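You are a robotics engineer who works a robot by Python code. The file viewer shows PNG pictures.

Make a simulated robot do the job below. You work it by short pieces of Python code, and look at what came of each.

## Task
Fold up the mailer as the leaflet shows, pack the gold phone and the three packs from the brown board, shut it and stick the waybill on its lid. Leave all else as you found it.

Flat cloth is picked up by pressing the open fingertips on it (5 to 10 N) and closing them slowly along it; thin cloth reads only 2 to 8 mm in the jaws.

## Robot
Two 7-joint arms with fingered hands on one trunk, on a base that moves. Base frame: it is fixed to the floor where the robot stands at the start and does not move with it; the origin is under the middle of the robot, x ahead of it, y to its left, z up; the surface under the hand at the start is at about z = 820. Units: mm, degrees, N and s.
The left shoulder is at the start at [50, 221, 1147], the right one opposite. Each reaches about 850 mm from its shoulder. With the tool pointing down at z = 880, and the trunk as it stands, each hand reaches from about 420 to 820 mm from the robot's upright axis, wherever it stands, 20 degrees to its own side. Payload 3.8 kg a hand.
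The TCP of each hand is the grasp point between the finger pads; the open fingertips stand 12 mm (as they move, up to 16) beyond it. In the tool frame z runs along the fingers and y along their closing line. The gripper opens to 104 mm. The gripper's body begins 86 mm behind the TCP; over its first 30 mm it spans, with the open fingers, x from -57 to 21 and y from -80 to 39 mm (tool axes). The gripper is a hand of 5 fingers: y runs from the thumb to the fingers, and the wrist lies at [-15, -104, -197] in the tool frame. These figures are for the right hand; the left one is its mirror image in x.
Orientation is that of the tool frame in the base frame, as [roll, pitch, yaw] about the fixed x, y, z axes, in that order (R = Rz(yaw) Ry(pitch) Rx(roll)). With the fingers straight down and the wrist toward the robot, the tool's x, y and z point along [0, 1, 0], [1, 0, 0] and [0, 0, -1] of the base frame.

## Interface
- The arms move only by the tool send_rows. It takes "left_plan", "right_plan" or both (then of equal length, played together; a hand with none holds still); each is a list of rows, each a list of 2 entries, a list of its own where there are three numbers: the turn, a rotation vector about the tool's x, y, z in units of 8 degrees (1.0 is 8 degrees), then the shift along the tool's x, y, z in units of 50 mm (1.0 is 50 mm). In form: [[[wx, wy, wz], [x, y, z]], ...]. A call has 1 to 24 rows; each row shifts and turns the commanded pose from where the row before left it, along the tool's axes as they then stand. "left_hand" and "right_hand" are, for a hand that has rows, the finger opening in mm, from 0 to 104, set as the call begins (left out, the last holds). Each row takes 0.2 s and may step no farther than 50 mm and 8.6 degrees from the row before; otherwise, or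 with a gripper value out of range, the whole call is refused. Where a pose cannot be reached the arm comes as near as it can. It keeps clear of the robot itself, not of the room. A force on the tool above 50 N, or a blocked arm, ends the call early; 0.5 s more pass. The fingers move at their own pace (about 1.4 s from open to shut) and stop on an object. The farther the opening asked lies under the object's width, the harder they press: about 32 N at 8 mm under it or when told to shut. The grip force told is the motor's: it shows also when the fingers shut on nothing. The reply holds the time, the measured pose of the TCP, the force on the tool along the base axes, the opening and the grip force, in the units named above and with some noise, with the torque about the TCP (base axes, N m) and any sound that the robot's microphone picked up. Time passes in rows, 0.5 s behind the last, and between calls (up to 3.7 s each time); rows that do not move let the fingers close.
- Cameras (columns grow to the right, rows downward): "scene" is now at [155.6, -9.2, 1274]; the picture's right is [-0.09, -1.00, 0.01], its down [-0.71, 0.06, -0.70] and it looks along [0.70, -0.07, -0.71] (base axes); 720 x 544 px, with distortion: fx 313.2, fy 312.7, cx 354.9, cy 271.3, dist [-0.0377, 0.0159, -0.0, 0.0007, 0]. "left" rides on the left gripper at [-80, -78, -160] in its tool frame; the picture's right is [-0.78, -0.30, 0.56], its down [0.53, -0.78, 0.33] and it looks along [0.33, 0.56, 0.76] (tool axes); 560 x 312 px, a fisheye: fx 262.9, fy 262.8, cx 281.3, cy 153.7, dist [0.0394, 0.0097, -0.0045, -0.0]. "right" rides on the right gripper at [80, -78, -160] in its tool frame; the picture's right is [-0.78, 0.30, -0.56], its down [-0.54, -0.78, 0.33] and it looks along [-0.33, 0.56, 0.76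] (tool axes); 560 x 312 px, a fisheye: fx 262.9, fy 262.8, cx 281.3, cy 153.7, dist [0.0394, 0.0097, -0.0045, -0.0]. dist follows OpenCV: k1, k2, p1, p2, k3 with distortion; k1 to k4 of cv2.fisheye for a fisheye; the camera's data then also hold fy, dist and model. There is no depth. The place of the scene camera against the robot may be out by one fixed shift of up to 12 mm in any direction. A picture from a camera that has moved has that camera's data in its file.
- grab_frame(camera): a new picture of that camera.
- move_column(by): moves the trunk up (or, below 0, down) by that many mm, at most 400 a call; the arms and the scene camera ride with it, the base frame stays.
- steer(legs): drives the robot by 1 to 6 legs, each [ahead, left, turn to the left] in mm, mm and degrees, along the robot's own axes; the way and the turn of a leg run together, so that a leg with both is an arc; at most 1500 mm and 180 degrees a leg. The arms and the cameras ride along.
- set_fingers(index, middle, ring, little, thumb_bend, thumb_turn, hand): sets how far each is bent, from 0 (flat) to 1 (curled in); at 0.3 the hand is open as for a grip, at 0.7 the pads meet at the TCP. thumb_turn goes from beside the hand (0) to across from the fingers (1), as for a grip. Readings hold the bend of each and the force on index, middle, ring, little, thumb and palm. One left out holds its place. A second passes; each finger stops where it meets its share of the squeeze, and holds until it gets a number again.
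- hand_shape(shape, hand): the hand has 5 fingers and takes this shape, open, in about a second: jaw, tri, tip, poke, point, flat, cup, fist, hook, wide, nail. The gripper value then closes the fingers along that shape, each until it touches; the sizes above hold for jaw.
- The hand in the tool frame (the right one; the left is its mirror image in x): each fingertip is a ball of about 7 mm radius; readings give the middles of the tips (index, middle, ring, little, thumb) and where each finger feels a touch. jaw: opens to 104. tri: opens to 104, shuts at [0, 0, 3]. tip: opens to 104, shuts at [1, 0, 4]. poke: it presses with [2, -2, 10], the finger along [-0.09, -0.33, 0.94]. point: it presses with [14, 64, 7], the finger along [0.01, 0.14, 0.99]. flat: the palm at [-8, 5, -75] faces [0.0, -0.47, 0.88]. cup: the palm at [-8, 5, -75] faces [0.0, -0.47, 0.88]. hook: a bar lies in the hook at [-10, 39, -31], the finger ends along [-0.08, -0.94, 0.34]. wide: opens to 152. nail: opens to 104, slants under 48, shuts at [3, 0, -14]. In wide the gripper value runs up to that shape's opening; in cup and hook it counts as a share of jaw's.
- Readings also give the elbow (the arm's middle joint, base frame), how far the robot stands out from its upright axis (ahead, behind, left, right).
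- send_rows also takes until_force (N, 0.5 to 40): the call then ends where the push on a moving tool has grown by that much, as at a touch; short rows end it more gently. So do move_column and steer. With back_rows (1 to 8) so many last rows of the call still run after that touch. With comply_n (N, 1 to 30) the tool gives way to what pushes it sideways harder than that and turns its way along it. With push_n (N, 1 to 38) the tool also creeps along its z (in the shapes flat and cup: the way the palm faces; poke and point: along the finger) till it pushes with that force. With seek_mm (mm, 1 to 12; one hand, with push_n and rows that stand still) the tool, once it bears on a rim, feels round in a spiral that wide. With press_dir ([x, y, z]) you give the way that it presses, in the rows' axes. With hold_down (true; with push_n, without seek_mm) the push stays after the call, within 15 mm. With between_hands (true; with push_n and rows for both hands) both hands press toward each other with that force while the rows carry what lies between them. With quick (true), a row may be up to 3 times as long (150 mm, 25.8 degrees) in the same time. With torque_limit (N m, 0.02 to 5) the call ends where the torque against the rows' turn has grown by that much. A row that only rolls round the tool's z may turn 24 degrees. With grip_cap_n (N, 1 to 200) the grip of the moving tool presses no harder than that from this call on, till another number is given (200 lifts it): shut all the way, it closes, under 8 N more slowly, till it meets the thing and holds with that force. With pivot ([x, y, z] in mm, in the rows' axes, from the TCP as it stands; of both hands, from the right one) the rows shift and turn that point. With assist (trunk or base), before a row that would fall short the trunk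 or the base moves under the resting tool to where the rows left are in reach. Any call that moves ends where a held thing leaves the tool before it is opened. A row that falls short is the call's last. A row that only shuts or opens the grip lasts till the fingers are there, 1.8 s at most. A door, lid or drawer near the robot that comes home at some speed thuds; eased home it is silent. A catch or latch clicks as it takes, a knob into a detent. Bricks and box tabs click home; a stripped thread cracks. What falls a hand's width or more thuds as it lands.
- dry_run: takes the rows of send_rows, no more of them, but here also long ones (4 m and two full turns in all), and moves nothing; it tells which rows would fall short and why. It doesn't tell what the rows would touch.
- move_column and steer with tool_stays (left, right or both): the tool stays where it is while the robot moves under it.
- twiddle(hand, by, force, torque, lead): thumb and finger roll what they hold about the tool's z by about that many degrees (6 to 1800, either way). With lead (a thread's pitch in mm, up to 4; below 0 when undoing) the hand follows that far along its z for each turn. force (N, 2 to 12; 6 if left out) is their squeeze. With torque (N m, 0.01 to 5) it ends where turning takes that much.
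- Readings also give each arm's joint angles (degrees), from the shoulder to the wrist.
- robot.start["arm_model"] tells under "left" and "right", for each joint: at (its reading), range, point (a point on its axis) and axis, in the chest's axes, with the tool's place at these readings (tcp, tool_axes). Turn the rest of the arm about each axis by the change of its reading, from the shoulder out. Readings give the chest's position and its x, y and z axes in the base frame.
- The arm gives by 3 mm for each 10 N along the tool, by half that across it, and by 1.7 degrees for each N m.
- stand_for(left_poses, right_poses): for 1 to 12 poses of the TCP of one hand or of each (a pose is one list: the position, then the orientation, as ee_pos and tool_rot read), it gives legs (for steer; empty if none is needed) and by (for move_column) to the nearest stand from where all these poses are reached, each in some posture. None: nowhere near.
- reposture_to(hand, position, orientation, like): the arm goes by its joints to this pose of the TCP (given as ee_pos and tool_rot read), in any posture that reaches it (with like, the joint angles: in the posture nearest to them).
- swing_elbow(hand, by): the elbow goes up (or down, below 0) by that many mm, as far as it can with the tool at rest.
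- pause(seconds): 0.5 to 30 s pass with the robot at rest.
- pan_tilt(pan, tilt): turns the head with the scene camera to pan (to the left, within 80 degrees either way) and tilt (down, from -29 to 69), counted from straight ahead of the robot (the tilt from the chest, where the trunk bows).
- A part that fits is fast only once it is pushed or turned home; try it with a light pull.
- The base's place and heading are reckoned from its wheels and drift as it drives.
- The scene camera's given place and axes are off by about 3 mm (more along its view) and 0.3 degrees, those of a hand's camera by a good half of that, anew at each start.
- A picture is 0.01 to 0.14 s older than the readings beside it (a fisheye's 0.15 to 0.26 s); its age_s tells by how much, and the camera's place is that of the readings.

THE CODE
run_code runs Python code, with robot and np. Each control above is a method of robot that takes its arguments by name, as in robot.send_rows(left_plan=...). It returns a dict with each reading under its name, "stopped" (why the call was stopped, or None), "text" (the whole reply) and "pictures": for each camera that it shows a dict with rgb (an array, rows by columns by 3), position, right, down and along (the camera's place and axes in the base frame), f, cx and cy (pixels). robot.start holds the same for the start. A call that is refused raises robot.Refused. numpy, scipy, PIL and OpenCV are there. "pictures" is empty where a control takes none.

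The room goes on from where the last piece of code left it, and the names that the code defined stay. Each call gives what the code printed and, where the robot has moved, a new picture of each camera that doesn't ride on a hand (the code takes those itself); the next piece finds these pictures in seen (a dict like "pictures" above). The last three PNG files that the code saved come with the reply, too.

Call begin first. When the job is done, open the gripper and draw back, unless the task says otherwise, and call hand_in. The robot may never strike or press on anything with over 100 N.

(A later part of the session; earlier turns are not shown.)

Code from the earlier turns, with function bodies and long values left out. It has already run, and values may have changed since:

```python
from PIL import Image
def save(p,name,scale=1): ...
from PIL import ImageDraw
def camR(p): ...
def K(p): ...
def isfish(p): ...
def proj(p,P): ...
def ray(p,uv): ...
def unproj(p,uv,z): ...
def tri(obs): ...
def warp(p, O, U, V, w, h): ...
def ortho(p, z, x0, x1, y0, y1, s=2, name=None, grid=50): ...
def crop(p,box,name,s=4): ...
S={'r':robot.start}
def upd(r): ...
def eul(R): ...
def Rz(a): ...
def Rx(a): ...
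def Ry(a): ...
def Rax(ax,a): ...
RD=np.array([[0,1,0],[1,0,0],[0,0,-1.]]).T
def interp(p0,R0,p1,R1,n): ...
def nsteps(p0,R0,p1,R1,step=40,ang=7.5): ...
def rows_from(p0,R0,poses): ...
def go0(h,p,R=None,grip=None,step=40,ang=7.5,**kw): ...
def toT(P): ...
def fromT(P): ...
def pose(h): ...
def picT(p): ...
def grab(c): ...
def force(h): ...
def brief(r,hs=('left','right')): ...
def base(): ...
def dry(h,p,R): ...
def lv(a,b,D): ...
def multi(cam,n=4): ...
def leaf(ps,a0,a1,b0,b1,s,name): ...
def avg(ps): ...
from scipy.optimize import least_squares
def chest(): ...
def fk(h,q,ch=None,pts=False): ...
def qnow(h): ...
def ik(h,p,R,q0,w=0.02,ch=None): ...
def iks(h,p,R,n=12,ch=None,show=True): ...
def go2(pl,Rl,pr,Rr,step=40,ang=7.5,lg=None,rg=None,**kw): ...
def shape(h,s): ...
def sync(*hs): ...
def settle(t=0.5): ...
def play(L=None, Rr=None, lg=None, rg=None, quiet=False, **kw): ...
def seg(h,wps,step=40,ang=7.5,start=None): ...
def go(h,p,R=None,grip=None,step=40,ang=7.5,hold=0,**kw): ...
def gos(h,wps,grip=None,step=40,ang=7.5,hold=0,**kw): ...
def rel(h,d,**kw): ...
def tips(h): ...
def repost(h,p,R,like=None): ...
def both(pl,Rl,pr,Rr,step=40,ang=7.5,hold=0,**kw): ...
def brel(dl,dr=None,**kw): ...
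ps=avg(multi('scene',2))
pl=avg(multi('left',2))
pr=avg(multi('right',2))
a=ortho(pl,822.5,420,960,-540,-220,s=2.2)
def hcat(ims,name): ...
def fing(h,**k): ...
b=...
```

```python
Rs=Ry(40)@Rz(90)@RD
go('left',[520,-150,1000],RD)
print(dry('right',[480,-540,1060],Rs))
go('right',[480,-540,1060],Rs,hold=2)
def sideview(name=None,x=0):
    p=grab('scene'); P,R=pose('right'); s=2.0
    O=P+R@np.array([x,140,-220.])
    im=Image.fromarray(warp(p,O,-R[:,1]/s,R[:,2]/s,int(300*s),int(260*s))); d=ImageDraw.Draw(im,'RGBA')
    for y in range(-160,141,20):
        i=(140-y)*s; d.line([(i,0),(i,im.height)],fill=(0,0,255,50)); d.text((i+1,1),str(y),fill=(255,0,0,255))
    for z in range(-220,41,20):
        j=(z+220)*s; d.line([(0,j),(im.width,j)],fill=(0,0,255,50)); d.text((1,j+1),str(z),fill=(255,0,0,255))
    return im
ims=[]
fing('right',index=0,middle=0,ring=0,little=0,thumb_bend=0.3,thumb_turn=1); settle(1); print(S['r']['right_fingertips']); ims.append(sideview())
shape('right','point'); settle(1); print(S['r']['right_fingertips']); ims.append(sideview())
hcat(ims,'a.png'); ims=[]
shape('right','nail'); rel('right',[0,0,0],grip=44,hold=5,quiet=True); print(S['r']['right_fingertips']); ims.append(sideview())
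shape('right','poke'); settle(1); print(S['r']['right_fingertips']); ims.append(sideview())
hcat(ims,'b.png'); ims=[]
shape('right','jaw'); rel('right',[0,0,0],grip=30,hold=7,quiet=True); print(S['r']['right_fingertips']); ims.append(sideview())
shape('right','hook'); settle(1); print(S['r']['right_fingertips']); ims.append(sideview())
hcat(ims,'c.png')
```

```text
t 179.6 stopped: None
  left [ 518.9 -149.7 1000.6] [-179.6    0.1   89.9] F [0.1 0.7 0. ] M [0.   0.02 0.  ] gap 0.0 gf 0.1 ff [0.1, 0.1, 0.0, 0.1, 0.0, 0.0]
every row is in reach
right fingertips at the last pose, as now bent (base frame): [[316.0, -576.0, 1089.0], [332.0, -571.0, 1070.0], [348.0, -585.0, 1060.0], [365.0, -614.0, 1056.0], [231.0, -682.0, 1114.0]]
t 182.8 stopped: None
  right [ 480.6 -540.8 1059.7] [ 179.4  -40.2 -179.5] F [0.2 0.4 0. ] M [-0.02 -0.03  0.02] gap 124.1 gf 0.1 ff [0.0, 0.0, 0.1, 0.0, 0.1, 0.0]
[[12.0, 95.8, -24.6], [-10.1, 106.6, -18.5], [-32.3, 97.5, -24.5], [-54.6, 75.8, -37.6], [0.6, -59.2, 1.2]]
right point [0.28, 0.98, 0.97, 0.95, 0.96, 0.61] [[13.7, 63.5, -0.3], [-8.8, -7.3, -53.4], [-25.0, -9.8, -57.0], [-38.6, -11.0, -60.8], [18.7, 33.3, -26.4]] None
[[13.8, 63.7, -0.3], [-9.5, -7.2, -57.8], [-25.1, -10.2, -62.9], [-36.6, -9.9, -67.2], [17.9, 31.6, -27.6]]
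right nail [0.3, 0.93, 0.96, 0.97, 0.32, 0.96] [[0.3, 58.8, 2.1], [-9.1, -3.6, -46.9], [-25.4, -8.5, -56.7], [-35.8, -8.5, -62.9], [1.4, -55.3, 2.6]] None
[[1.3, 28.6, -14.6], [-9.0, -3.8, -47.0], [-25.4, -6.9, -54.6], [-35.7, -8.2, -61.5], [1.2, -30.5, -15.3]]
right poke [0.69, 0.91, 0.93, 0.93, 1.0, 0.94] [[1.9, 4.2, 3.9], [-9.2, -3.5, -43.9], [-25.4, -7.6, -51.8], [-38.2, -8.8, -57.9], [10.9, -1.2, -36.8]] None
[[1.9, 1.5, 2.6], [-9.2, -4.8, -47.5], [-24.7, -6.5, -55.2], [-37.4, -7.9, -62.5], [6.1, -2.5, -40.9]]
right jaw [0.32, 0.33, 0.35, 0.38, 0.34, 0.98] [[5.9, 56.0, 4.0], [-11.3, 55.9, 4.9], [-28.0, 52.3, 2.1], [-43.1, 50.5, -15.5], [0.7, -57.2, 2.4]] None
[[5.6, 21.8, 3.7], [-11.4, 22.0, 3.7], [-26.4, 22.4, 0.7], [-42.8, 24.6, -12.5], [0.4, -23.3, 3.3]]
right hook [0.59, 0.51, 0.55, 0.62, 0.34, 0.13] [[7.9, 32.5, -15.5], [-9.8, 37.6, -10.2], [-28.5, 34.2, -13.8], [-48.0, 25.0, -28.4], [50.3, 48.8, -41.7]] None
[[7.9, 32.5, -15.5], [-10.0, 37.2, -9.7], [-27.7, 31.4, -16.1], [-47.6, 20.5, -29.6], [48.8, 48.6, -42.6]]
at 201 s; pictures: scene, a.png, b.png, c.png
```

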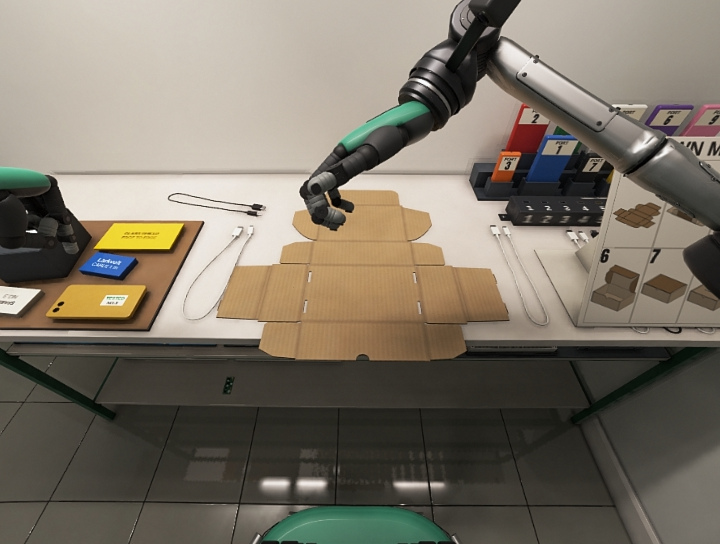

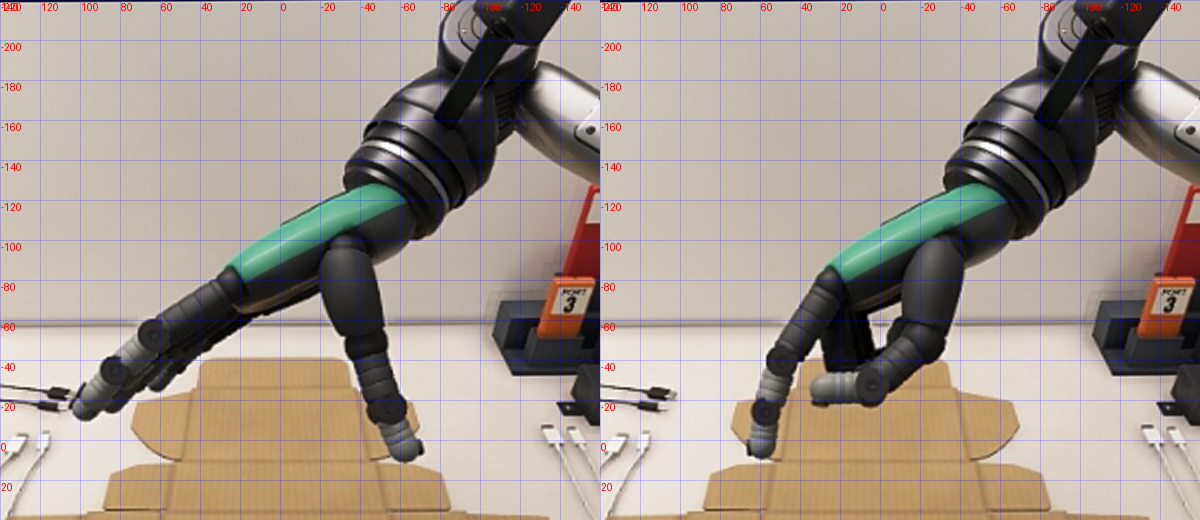

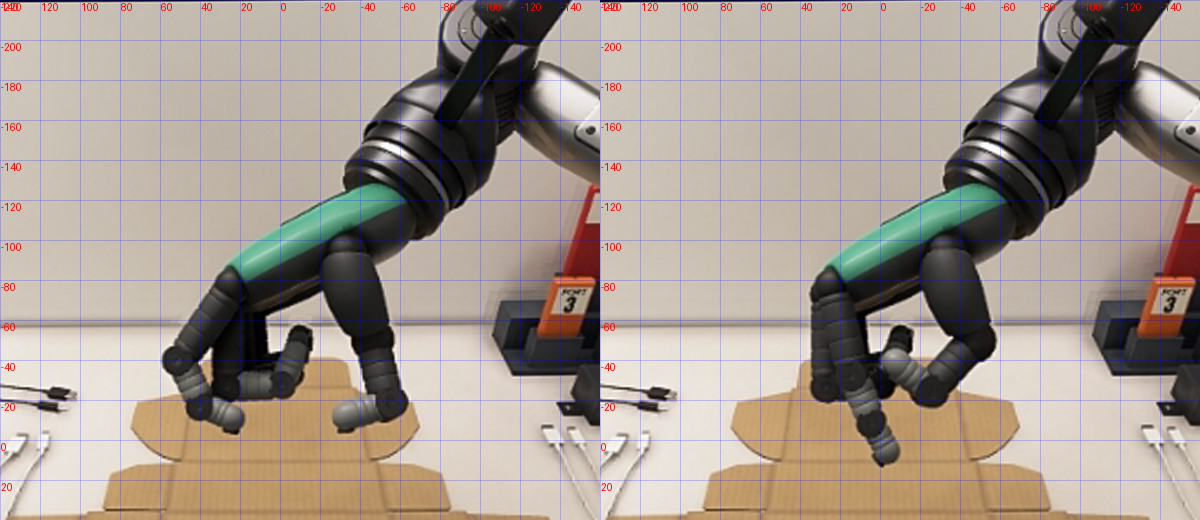

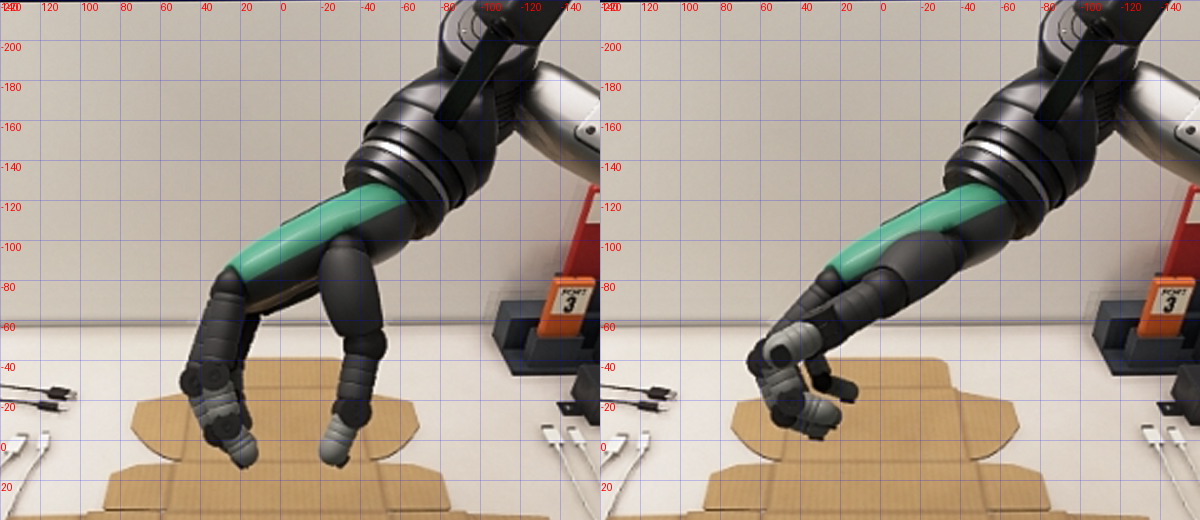

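```python
shape('right','poke'); shape('left','nail')
Rh=Rz(60)@RD
gos('right',[([600,-600,950],Rh),([600,-600,838],Rh)],step=30,hold=1)
r=rel('right',[0,0,0],push_n=10,hold=8,hold_down=True)
Rt=Ry(-28)@RD
TH_L=np.array([-1.3,-30,-15.])
def at(tip,R,off): return (np.array(tip,float)-R@off,R)
print(dry('left',*at([425,-470,810],Rt,TH_L)))
gos('left',[at([420,-470,900],Rt,TH_L),at([425,-470,835],Rt,TH_L)],grip=44,grip_cap_n=200,hold=2)
print(tips('left'),qnow('left'))
```

```text
right poke [0.71, 0.9, 0.93, 0.93, 1.0, 0.94] [[2.1, 2.7, 4.0], [-8.9, -4.4, -41.3], [-25.1, -6.8, -52.8], [-37.3, -8.4, -57.1], [11.1, 1.4, -39.0]] None
left nail [0.31, 0.93, 0.95, 0.96, 0.33, 1.0] [[0.0, 57.0, 3.2], [9.5, -4.7, -46.7], [24.5, -7.0, -55.2], [37.5, -9.0, -62.4], [-0.2, -55.9, 2.3]] None
t 206.0 stopped: None
  right [ 600.4 -599.4  838.2] [-179.9   -0.2  150.1] F [0.2 1.2 0.6] M [-0.04 -0.04 -0.02] gap 0.2 gf 0.0 ff [0.0, 0.0, 0.0, 0.0, 0.1, 0.0]
t 208.6 stopped: None
  right [ 601.2 -601.5  832.4] [179.5  -0.1 150.1] F [ 0.6  2.6 10.5] M [ 0.14 -0.03 -0.02] gap 0.2 gf 0.1 ff [11.1, 0.0, 0.0, 0.0, 0.1, 0.0]
left hand would fall short: row 4, 5, 6, 7, 8, 9, 10 (row 4: joint 4 at its end (1 is at the shoulder); short by 27.0 mm and 2.0 degrees; another posture of the arm reaches the last pose; with assist the robot looks for a place from which the rows are in reach)
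left fingertips at the last pose, as now bent (base frame): [[332.0, -609.0, 833.0], [263.0, -576.0, 849.0], [262.0, -559.0, 855.0], [261.0, -546.0, 860.0], [235.0, -576.0, 780.0]]
t 211.0 stopped: None
  left [ 499.8 -246.4  968.9] [171.7   0.3  89.9] F [ 0.4 -0.2 -0.3] M [ 0.01 -0.05 -0.02] gap 43.5 gf 0.0 ff [0.1, 0.0, 0.0, 0.0, 0.1, 0.0]
  > left hand out of reach, approached as far as the arm can: row 3 (row 3: joint 4 at its end (1 is at the shoulder); short by 9.0 mm and 1.0 degrees)
[[ 526.75 -247.14  986.77]
 [ 488.47 -236.63 1014.38]
 [ 485.   -221.58 1022.38]
 [ 483.5  -210.04 1029.28]
 [ 468.51 -247.08  979.39]] [ 35.7 106.  -31.2 143.5  55.7 -49.3  64.2]
at 211 s; pictures: scene
```

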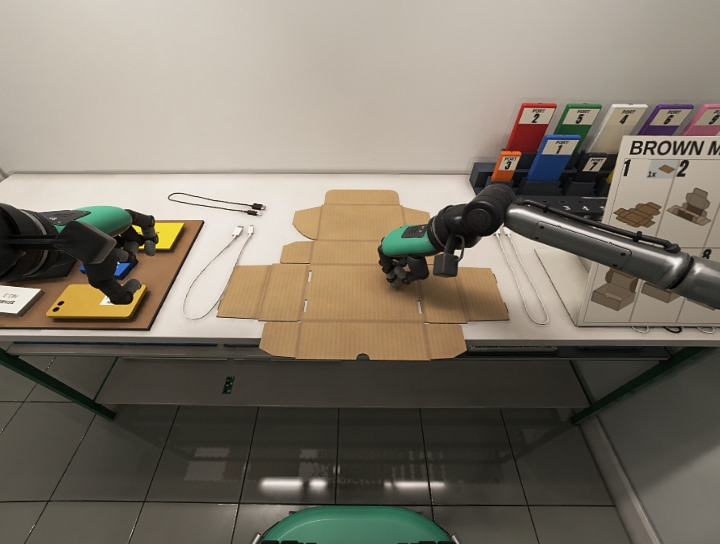

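```python
sync('right'); rel('right',[0,0,20])
r=upd(robot.move_column(by=110,tool_stays='both')); brief(r); print(chest()); sync()
print(dry('left',*at([425,-470,810],Rt,TH_L)))
for tp in ([440,-470,810],[540,-470,885]):
    iks('left',*at(tp,Rt,TH_L),n=5)
```

```text
t 211.7 stopped: None
  right [ 600.5 -603.5  848.8] [180.   -0.2 150. ] F [ 0.4 -0.7 -0.6] M [0.02 0.02 0.02] gap 0.2 gf 0.1 ff [0.0, 0.0, 0.0, 0.0, 0.0, 0.1]
t 214.0 stopped: None
  left [ 499.8 -247.1  968.1] [171.8   0.3  89.7] F [-0.3 -0.2 -0.8] M [ 0.01 -0.01 -0.01] gap 44.0 gf 0.0 ff [0.1, 0.1, 0.0, 0.0, 0.0, 0.0]
  right [ 598.8 -603.   846.4] [-179.9   -0.3  150. ] F [ 0.1 -0.5 -0.6] M [ 0.01 -0.01  0.  ] gap 0.2 gf 0.1 ff [0.0, 0.0, 0.0, 0.0, 0.1, 0.0]
(array([  62.89, -534.02, 1262.7 ]), array([[ 1.  , -0.  ,  0.04],
       [ 0.  ,  1.  ,  0.  ],
       [-0.04, -0.  ,  1.  ]]))
every row is in reach
left fingertips at the last pose, as now bent (base frame): [[299.0, -599.0, 836.0], [260.0, -575.0, 850.0], [259.0, -558.0, 856.0], [259.0, -547.0, 861.0], [249.0, -582.0, 809.0]]
left [ -2.  29. -53. 111. -50. -57.  79.] margin 33 elbow [ 101. -190.  995.]
left [  -6.   26.  -48.  111.  129.   53. -104.] margin 33 elbow [  82. -203.  990.]
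left [ 24.  32. -60. 110. -26. -64.  75.] margin 34 elbow [ 210. -177. 1025.]
left [  15.   27.  -50.  110.  151.   60. -114.] margin 13 elbow [ 179. -200. 1002.]
left [  3.  15. -35. 110. -33. -52.  51.] margin 34 elbow [ 129. -255.  975.]
at 214 s; pictures: scene
```

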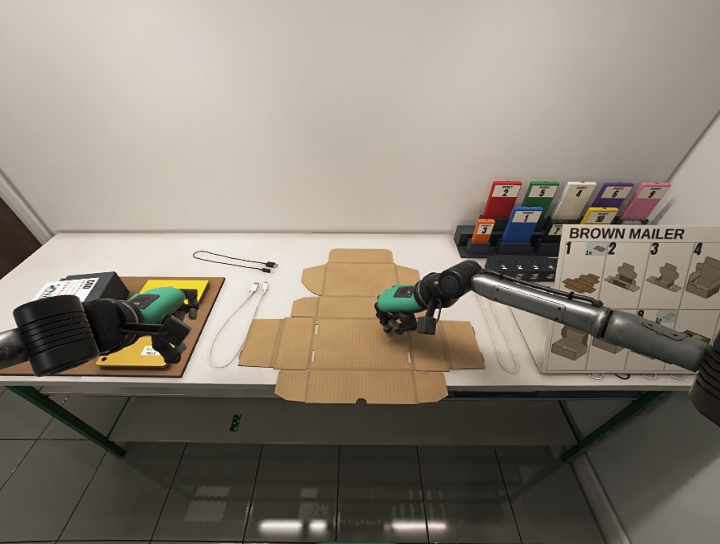

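```python
upd(robot.pan_tilt(pan=0,tilt=52))
go('right',[600,-600,838],Rh,step=10)
r=rel('right',[0,0,0],push_n=10,hold=8,hold_down=True)
gos('left',[at([436,-475,900],Rt,TH_L),at([436,-475,835],Rt,TH_L)],grip=44,step=30,hold=1)
go('left',*at([436,-475,809],Rt,TH_L),step=6,hold=1); print(tips('left')[[0,4]])
go('left',*at([461,-475,809],Rt,TH_L),step=5,hold=1); print(tips('left')[[0,4]])
save(grab('left'),'l.png',2)
```

```text
t 215.7 stopped: None
  right [ 602.2 -600.6  839.4] [179.8   0.3 150.1] F [ 0.5 -0.2 -0.9] M [ 0.01  0.01 -0.02] gap 0.2 gf 0.0 ff [0.0, 0.0, 0.1, 0.0, 0.0, 0.1]
t 217.8 stopped: None
  right [ 601.6 -602.5  832.4] [179.2   0.1 150.1] F [0.4 0.8 9.8] M [0.03 0.02 0.01] gap 0.2 gf 0.1 ff [10.2, 0.1, 0.1, 0.0, 0.0, 0.1]
t 220.7 stopped: None
  left [ 469.6 -474.4  834.9] [151.9  -0.3  90.1] F [ 0.3  0.1 -0.1] M [0.02 0.04 0.  ] gap 44.0 gf 0.2 ff [0.0, 0.0, 0.0, 0.0, 0.1, 0.0]
t 222.0 stopped: None
  left [ 468.7 -471.9  810. ] [151.9  -0.2  90.1] F [-0.2  1.1 -0.1] M [ 0.02 -0.02  0.01] gap 44.0 gf 0.0 ff [0.0, 0.0, 0.0, 0.0, 0.0, 0.0]
[[ 487.94 -472.78  835.92]
 [ 435.   -472.78  809.59]]
t 223.5 stopped: None
  left [ 494.2 -474.7  810. ] [151.9  -0.3  90.1] F [ 0.3  0.2 -0.6] M [-0.02  0.02  0.03] gap 44.0 gf 0.1 ff [0.0, 0.1, 0.0, 0.1, 0.0, 0.0]
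[[ 513.42 -475.58  835.92]
 [ 460.49 -475.53  809.59]]
at 224 s; pictures: scene, l.png
```

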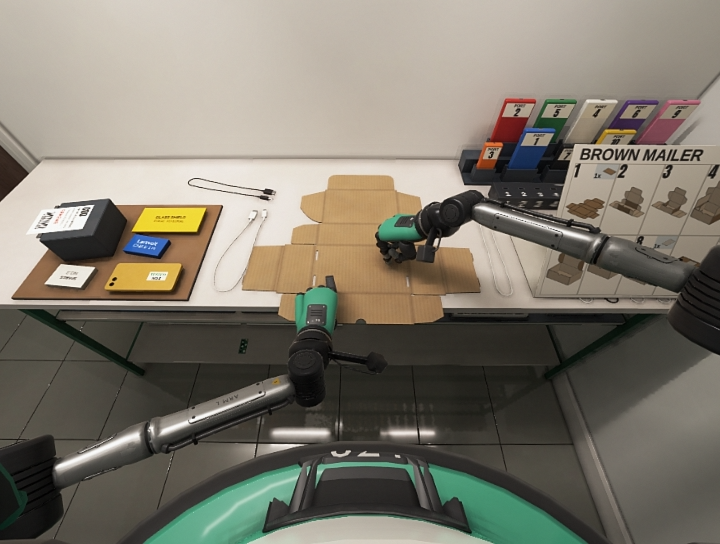

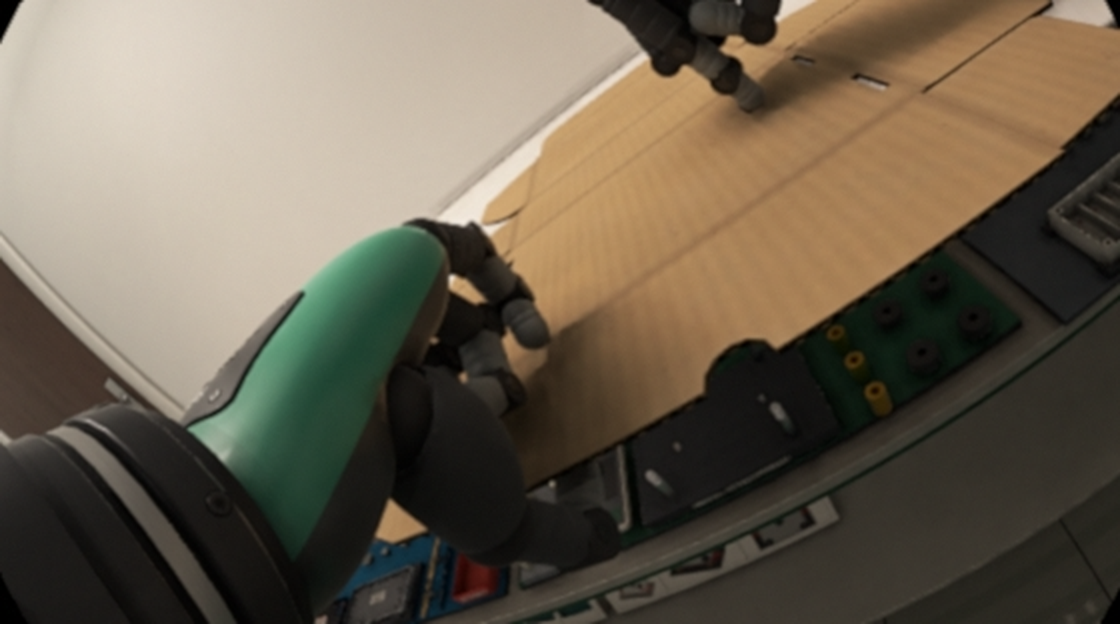

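```python
def front_tip(th,r=60,v=-475,u0=521.5,off=9):
    t=np.radians(th); return np.array([u0-r*np.cos(t)-off*np.sin(t),v,822.5+r*np.sin(t)-off*np.cos(t)])
for a0,a1 in((0,10),(10,25),(25,45),(45,65)):
    r=play(L=[at(front_tip(a),Rt,TH_L) for a in np.linspace(a0,a1,5)])
    print(a1,tips('left')[4],r['right_finger forces'])
save(grab('left'),'l.png',2)
```

```text
t 224.8 stopped: None
  left [ 496.1 -473.   824.7] [151.8  -0.3  90.1] F [ 0.9  0.  -2.3] M [-0.03 -0.1   0.02] gap 44.0 gf 0.1 ff [0.0, 0.0, 0.0, 0.0, 2.7, 0.0]
10 [ 462.43 -473.81  824.23] [12.2, 0.1, 0.1, 0.0, 0.0, 0.1]
t 226.3 stopped: None
  left [ 498.1 -472.7  839.7] [151.7  -0.3  90.1] F [ 1.5  0.1 -3.9] M [-0.01 -0.12  0.  ] gap 44.2 gf 0.0 ff [0.0, 0.0, 0.0, 0.1, 3.6, 0.1]
25 [ 465.21 -473.63  837.98] [12.3, 0.0, 0.0, 0.1, 0.0, 0.0]
t 227.7 stopped: None
  left [ 506.8 -473.6  858.6] [151.7  -0.2  90. ] F [-2.   2.6 -4.1] M [-0.02 -0.15 -0.07] gap 44.0 gf 0.1 ff [0.1, 0.0, 0.0, 0.0, 4.7, 0.1]
45 [ 473.91 -474.7   857.24] [13.6, 0.0, 0.1, 0.0, 0.1, 0.0]
t 229.2 stopped: None
  left [ 522.1 -473.5  873.2] [151.8  -0.2  90. ] F [-2.5  2.5 -3.7] M [ 0.   -0.13 -0.06] gap 44.1 gf 0.1 ff [0.1, 0.1, 0.0, 0.1, 4.5, 0.0]
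65 [ 489.22 -474.61  871.9 ] [11.7, 0.0, 0.0, 0.0, 0.0, 0.1]
at 229 s; pictures: scene, l.png
```

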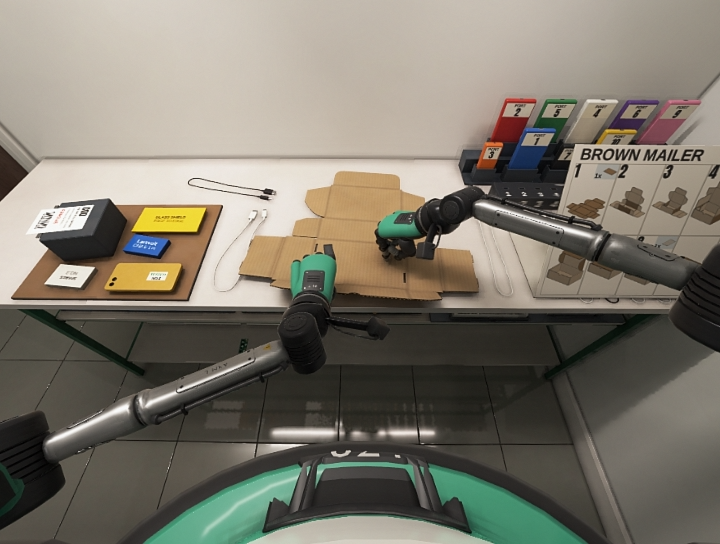

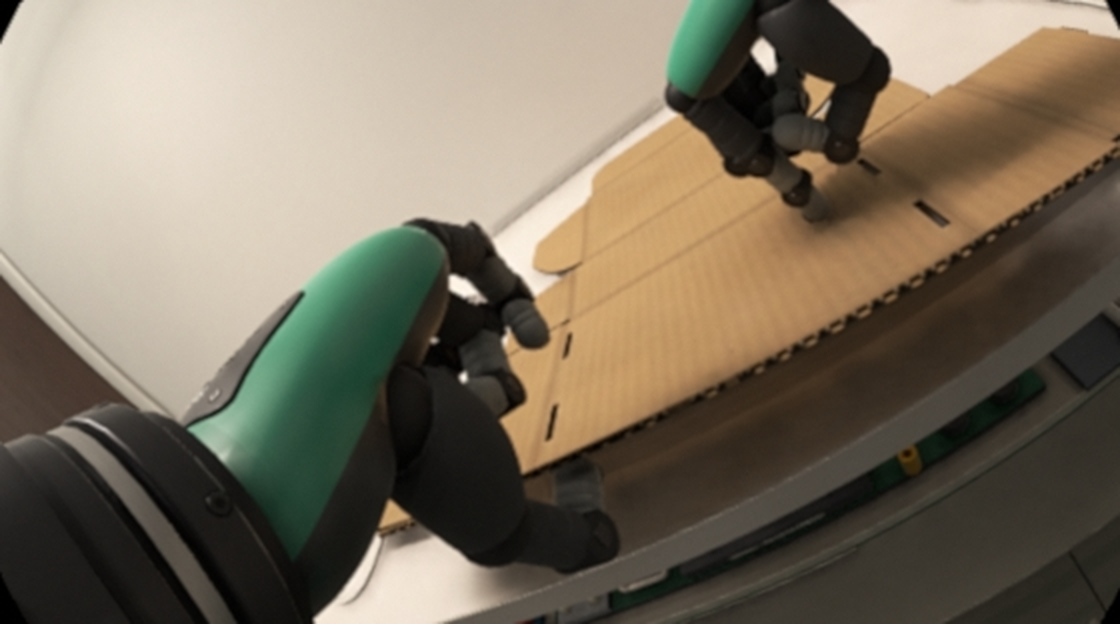

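```python
for a0,a1 in((65,55),(55,45),(45,35),(35,25)):
    r=play(L=[at(front_tip(a),Rt,TH_L) for a in np.linspace(a0,a1,3)],quiet=True)
    print(a1,tips('left')[4],r['left_finger forces'][4])
save(grab('left'),'l.png',2)
```

```text
55 [ 480.8  -476.04  866.2 ] 2.8
45 [ 473.28 -473.43  859.06] 2.2
35 [ 468.06 -475.5   850.12] 1.6
25 [ 464.58 -475.79  840.62] 0.6
at 234 s; pictures: scene, l.png
```

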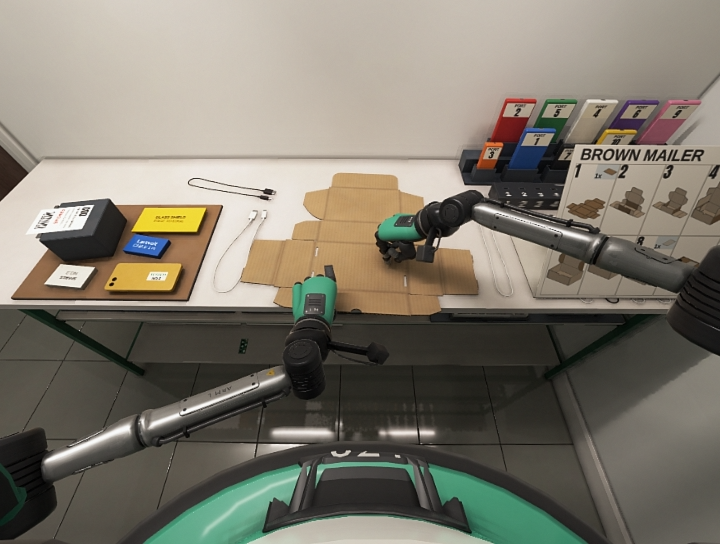

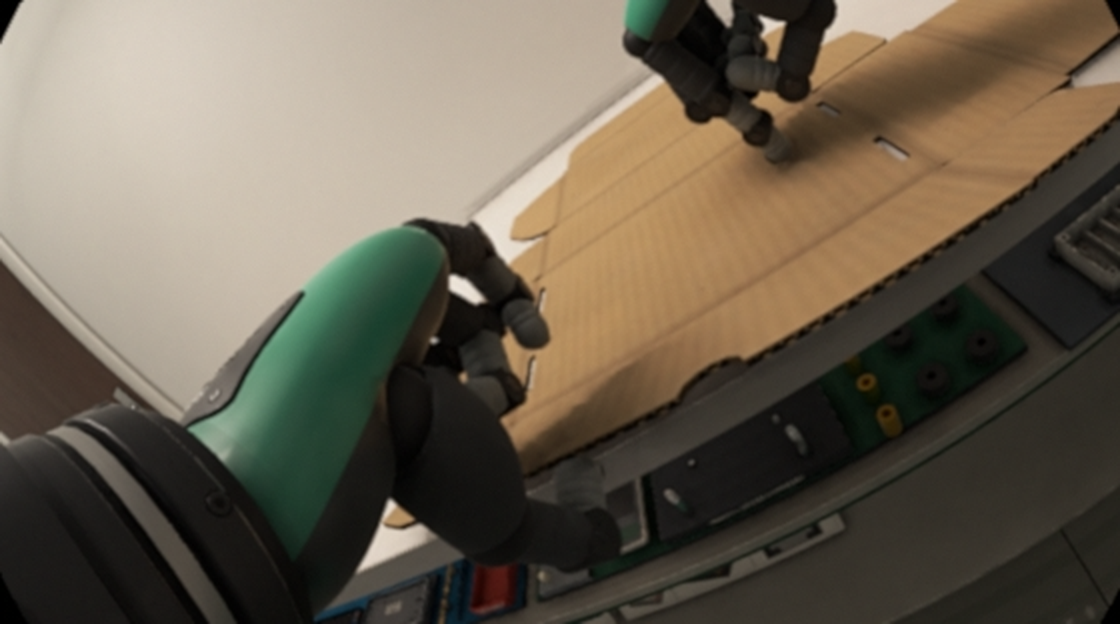

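```python
gos('left',[at(front_tip(10),Rt,TH_L),at([430,-475,822],Rt,TH_L),at([425,-420,900],Rt,TH_L)],step=15)
sync('right'); rel('right',[0,0,40])
shape('right','jaw')
both([560,-330,930],RD,[570,-740,930],RD)
# mailer model: local x = depth (to back), y = left, z up, origin centre of base top face
DB,WB,HW,WW,EL,LD,LW,WG,TK,SO,SP,SI=66.75,107.5,70.5,104.2,62,129.5,95.3,61,65,71,6.5,68
def T4(R=np.eye(3),t=(0,0,0)):
    M=np.eye(4);M[:3,:3]=R;M[:3,3]=t;return M
def ap(M,pts):
    pts=np.array(pts,float)
    if pts.shape[-1]==2: pts=np.c_[pts,np.zeros(len(pts))]
    return pts@M[:3,:3].T+M[:3,3]
BX=dict(u=588.2,v=-540,z=822.5,yaw=0,F=0,B=0,FL=0,FR=0,BL=0,BR=0,L=0,R=0,L2=0,R2=0,L3=0,R3=0,lid=0,WL=0,WR=0,T=0)
def frames(b):
    M0=T4(Rz(b['yaw']),(b['u'],b['v'],b['z'])); f={'base':M0}
    f['F']=M0@T4(Ry(b['F']),(-DB,0,0)); f['B']=M0@T4(Ry(-b['B']),(DB,0,0))
    f['lid']=f['B']@T4(Ry(-b['lid']),(HW,0,0)); f['T']=f['lid']@T4(Ry(-b['T']),(LD,0,0))
    for n,s in(('L',1),('R',-1)):
        f['F'+n]=f['F']@T4(Rx(s*b['F'+n]),(0,s*WW,0)); f['B'+n]=f['B']@T4(Rx(s*b['B'+n]),(0,s*WW,0))
        f['W'+n]=f['lid']@T4(Rx(s*b['W'+n]),(0,s*LW,0))
        f[n]=M0@T4(Rx(s*b[n]),(0,s*WB,0)); f[n+'2']=f[n]@T4(Rx(s*b[n+'2']),(0,s*SO,0)); f[n+'3']=f[n+'2']@T4(Rx(s*b[n+'3']),(0,s*SP,0))
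    return f
POLY={'base':[(-DB,-WB),(-DB,WB),(DB,WB),(DB,-WB)],'F':[(0,-WW),(0,WW),(-HW,WW),(-HW,10),(-HW+11,0),(-HW,-10),(-HW,-WW)],'B':[(0,-WW),(0,WW),(HW,WW),(HW,-WW)],
 'lid':[(0,-LW),(0,LW),(LD,LW),(LD,-LW)],'T':[(0,-90.5),(0,90.5),(48,90.5),(60,85),(TK,73),(TK,-73),(60,-85),(48,-90.5)]}
for n,s in(('L',1),('R',-1)):
    e=[(3,0),(3,58),(7,EL),(53,EL),(66,37),(68.5,0)]
    POLY['F'+n]=[(-x,s*y) for x,y in e]; POLY['B'+n]=[(x,s*y) for x,y in e]
    POLY['W'+n]=[(x,s*y) for x,y in[(3,0),(7,16),(17,30),(35,46),(56,WG),(101,WG),(121.5,0)]]
    POLY[n]=[(-68,0),(68,0),(68,s*SO),(-68,s*SO)]; POLY[n+'2']=[(-64.3,0),(64.3,0),(64.3,s*SP),(-64.3,s*SP)]; POLY[n+'3']=[(-64,0),(64,0),(61.3,s*SI),(-61.3,s*SI)]
def polys(b):
    f=frames(b); return {k:ap(f[k],POLY[k]) for k in POLY}
def overlay(p,b,name=None,s=2.5,box=None,keys=None,draw=True):
    P=polys(b)
    if box=='auto':
        uv=proj(p,np.vstack(list(P.values()))); H,W=p['rgb'].shape[:2]
        box=(int(max(0,uv[:,0].min()-25)),int(max(0,uv[:,1].min()-25)),int(min(W,uv[:,0].max()+25)),int(min(H,uv[:,1].max()+25))); s=min(1300/(box[2]-box[0]),1000/(box[3]-box[1]))
    box=box or (0,0,p['rgb'].shape[1],p['rgb'].shape[0])
    im=Image.fromarray(p['rgb']).crop(box); im=im.resize((int(im.width*s),int(im.height*s)),Image.BICUBIC); d=ImageDraw.Draw(im,'RGBA')
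    for k,Q in P.items():
        if not draw or (keys and k not in keys): continue
        pts=np.vstack([np.linspace(Q[i],Q[(i+1)%len(Q)],8) for i in range(len(Q))])
        uv=(proj(p,pts)+0.5-np.array(box[:2]))*s
        d.line([tuple(x) for x in uv],fill=(0,80,255,200),width=1)
    if name: im.save(name); print(name,'box',box,'s',round(s,3))
    return im
def look3(n=2):
    global pl,pr,ps
    pl=avg(multi('left',n)); pr=avg(multi('right',n)); ps=avg(multi('scene',n))
look3()
BX.update(F=18,yaw=-3)
overlay(pl,BX,'l.png'); overlay(pr,BX,'r.png'); overlay(ps,BX,'s.png',box='auto')
```

```text
t 237.1 stopped: None
  left [ 459.2 -417.8  900.4] [152.   -0.2  90.2] F [-0.2  0.2  0.2] M [ 0.   -0.01 -0.02] gap 44.4 gf 0.0 ff [0.1, 0.0, 0.0, 0.1, 0.0, 0.0]
t 237.9 stopped: None
  right [ 601.3 -605.6  869.5] [179.7   0.1 150. ] F [-0.   0.1 -0.1] M [-0.    0.01 -0.05] gap 0.2 gf 0.1 ff [0.0, 0.0, 0.0, 0.0, 0.0, 0.0]
right jaw [0.33, 0.33, 0.35, 0.4, 0.35, 0.98] [[5.8, 53.0, 4.3], [-11.4, 55.7, 4.3], [-27.3, 53.4, 2.5], [-43.3, 49.2, -15.6], [0.7, -57.4, 2.1]] None
t 242.2 stopped: None
  left [ 558.3 -327.6  930. ] [179.9   0.   90. ] F [-0.3 -1.  -0.4] M [-0.01 -0.   -0.01] gap 44.4 gf 0.2 ff [0.1, 0.0, 0.0, 0.0, 0.0, 0.0]
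  right [ 569.7 -741.1  926. ] [-179.8    0.4   89.7] F [-0.4 -0.1 -0.2] M [-0.01 -0.01 -0.03] gap 96.3 gf 0.1 ff [0.1, 0.1, 0.0, 0.0, 0.1, 0.0]
l.png box (0, 0, 560, 312) s 2.5
r.png box (0, 0, 560, 312) s 2.5
s.png box (214, 148, 504, 345) s 4.483
at 245 s; pictures: scene, l.png, r.png, s.png
```

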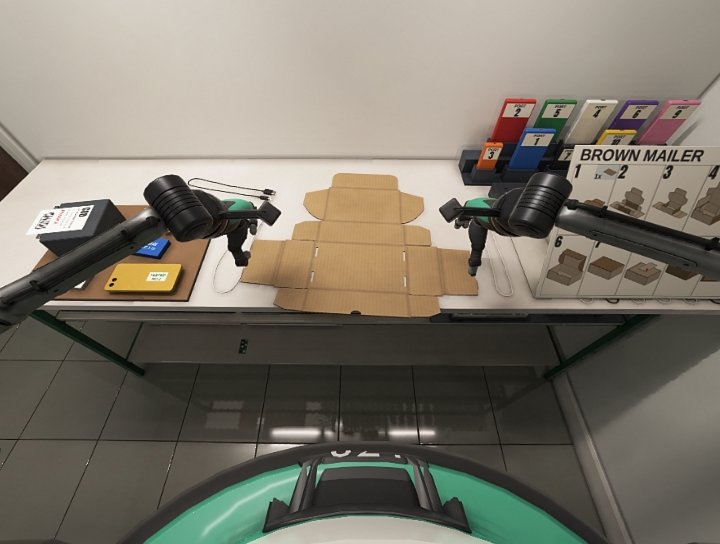

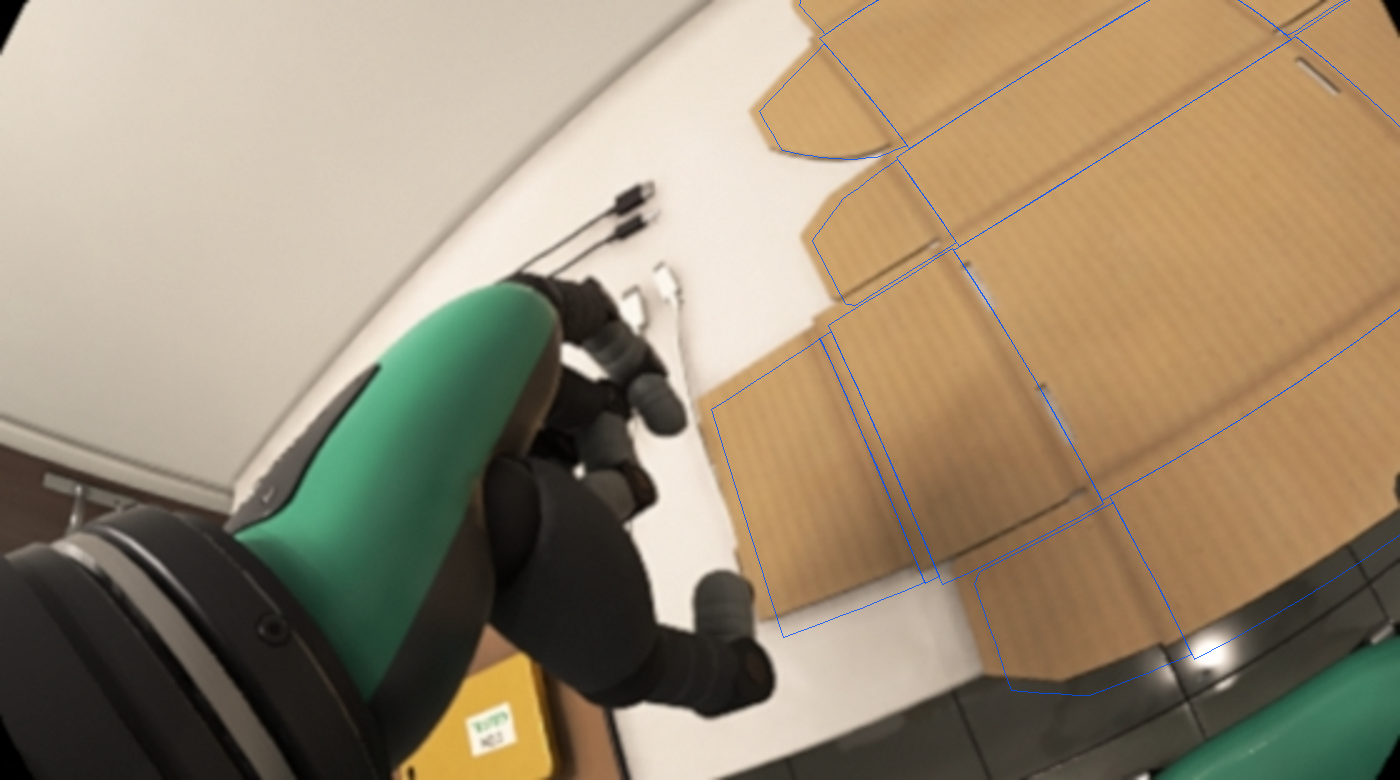

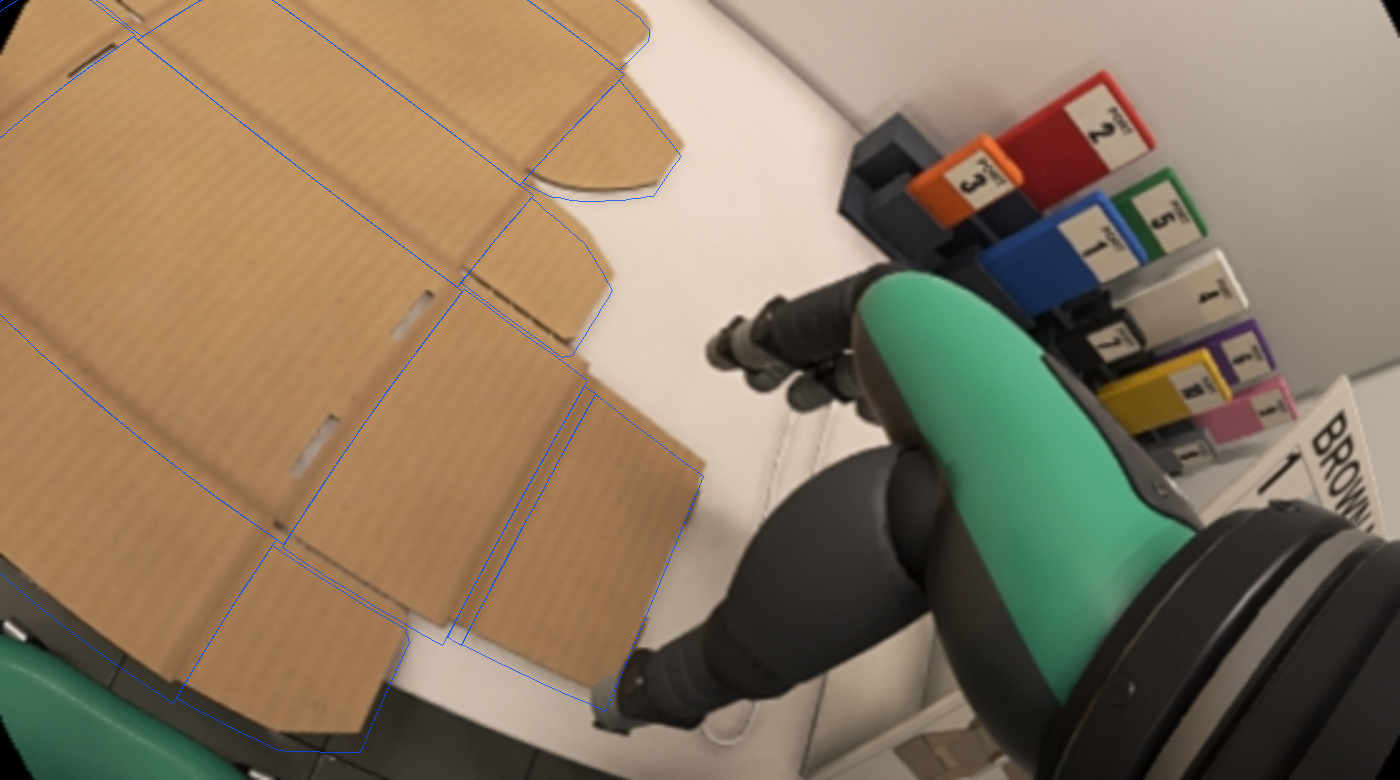

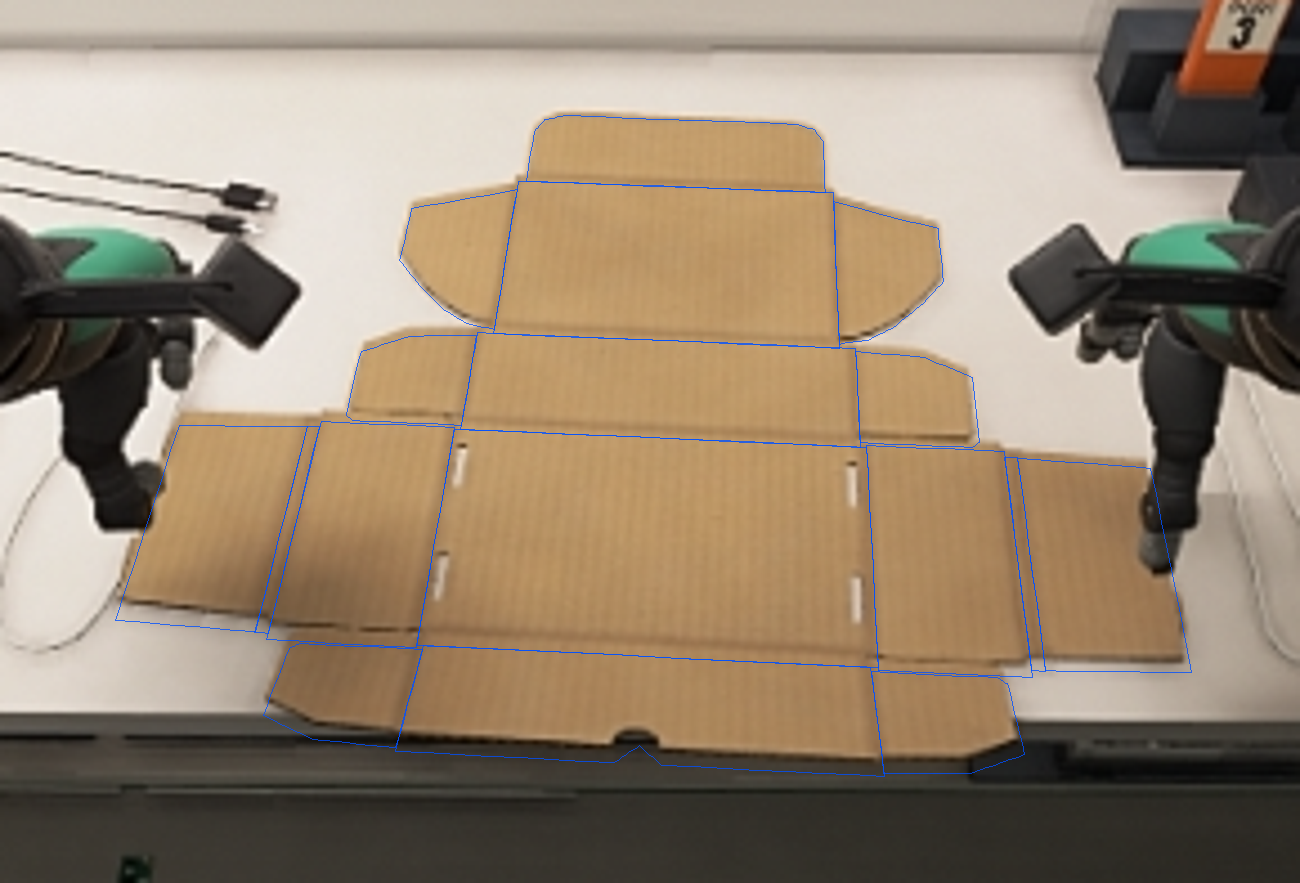

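```python
SOFF=np.zeros(3)
def px(X,s,o=(0,0)): return np.array(X,float)/s-0.5+np.array(o)
def fit(obs,keys,b=None,soff=False,verbose=True):
    b=dict(b or BX)
    def f(x):
        bb=dict(b); bb.update(zip(keys,x)); F=frames(bb); e=[]
        for p,k,loc,uv in obs:
            P=ap(F[k],[loc])[0]
            if soff and not isfish(p): P=P-x[-3:]
            e+=list(proj(p,P)[0]-uv)
        return np.array(e)
    x0=[b[k] for k in keys]+([0,0,0] if soff else [])
    s=least_squares(f,x0,loss='soft_l1')
    b.update({k:round(float(v),2) for k,v in zip(keys,s.x)})
    if verbose: print({k:b[k] for k in keys},'rms',np.sqrt(np.mean(s.fun**2)).round(2),'max',np.abs(s.fun).max().round(1), s.x[-3:] if soff else '')
    return (b,s.x[-3:],s.fun) if soff else b
SY=101.3
oL=[(pl,k,l,px(X,2.5)) for k,l,X in [('WL',(101,61),(750,110)),('WL',(56,61),(771,150)),('BL',(53,62),(801,236)),('L',(68,71),(814,318)),('L3',(61.3,68),(698,400)),('L3',(-61.3,68),(762,620)),('FL',(-53,62),(985,675)),('FL',(-66,37),(1059,680)),('base',(49,-SY),(1298,60)),('base',(21,-SY),(1339,92))]]
oR=[(pr,k,l,px(X,2.5)) for k,l,X in [('WR',(101,-61),(683,146)),('WR',(56,-61),(657,184)),('BR',(53,-62),(614,273)),('R',(68,-71),(590,365)),('R',(-68,-71),(443,628)),('R3',(61.3,-68),(705,463)),('FR',(-53,-62),(361,733)),('FR',(-66,-37),(274,730)),('base',(49,-SY),(431,293)),('base',(21,-SY),(394,339)),('base',(-21,-SY),(336,418)),('base',(-49,-SY),(296,474))]]
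oS=[(ps,k,l,px(X,4.483,(214,148))) for k,l,X in [('WL',(101,61),(410,204)),('WL',(56,61),(399,257)),('WR',(101,-61),(940,226)),('WR',(56,-61),(943,280)),('L3',(61.3,68),(182,413)),('L3',(-61.3,68),(117,599)),('R3',(61.3,-68),(1153,466)),('R3',(-61.3,-68),(1183,660)),('base',(49,SY),(463,445)),('base',(21,SY),(459,486)),('base',(-21,SY),(443,553)),('base',(-49,SY),(438,599)),('base',(49,-SY),(851,463)),('base',(21,-SY),(853,506)),('base',(-21,-SY),(856,577)),('base',(-49,-SY),(857,623)),('F',(-70.5,104.2),(399,735)),('F',(-70.5,-104.2),(883,759)),('FL',(-53,62),(266,699)),('FR',(-53,-62),(1018,739))]]
fit(oL,['u','v','yaw','F','z']); fit(oR,['u','v','yaw','F','z']); fit(oS,['u','v','yaw','F','z'])
b,so,e=fit(oL+oR+oS,['u','v','yaw','F'],soff=True); print(e.reshape(-1,2).round(1).tolist())
```

```text
{'u': 595.76, 'v': -534.4, 'yaw': -3.49, 'F': 19.77, 'z': 822.53} rms 0.63 max 1.3 
{'u': 594.22, 'v': -536.26, 'yaw': -3.15, 'F': 21.93, 'z': 826.32} rms 0.43 max 1.1 
{'u': 597.05, 'v': -539.39, 'yaw': -3.28, 'F': 18.76, 'z': 819.69} rms 0.66 max 1.7 
{'u': 595.91, 'v': -535.78, 'yaw': -3.29, 'F': 19.3} rms 0.91 max 2.5 [-0.92  3.6   2.73]
[[0.5, -0.7], [0.8, -1.4], [0.0, -0.6], [0.5, -0.3], [1.2, -0.0], [2.5, 1.1], [1.5, -0.3], [2.5, -0.3], [-0.1, -0.9], [-0.1, 0.5], [-0.8, 0.5], [-1.6, 0.8], [-0.7, 1.7], [-1.3, -0.2], [-1.4, -1.3], [-1.6, -0.5], [-2.1, -2.0], [-0.0, -2.1], [0.0, 0.4], [0.3, 0.2], [0.1, -0.6], [-0.2, -0.2], [1.1, -0.5], [0.9, -1.0], [-0.7, -0.5], [-0.3, -0.9], [0.4, 0.4], [0.7, 1.5], [-1.7, -1.2], [0.3, 0.5], [0.0, 0.1], [-0.7, 0.3], [0.2, 0.3], [-0.5, 0.5], [0.5, 0.3], [0.4, 0.3], [0.3, -0.4], [0.5, 0.1], [-0.9, -0.6], [-0.9, 0.1], [-0.2, -0.3], [0.0, 0.1]]
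at 245 s; pictures: none, as the robot has not moved
```

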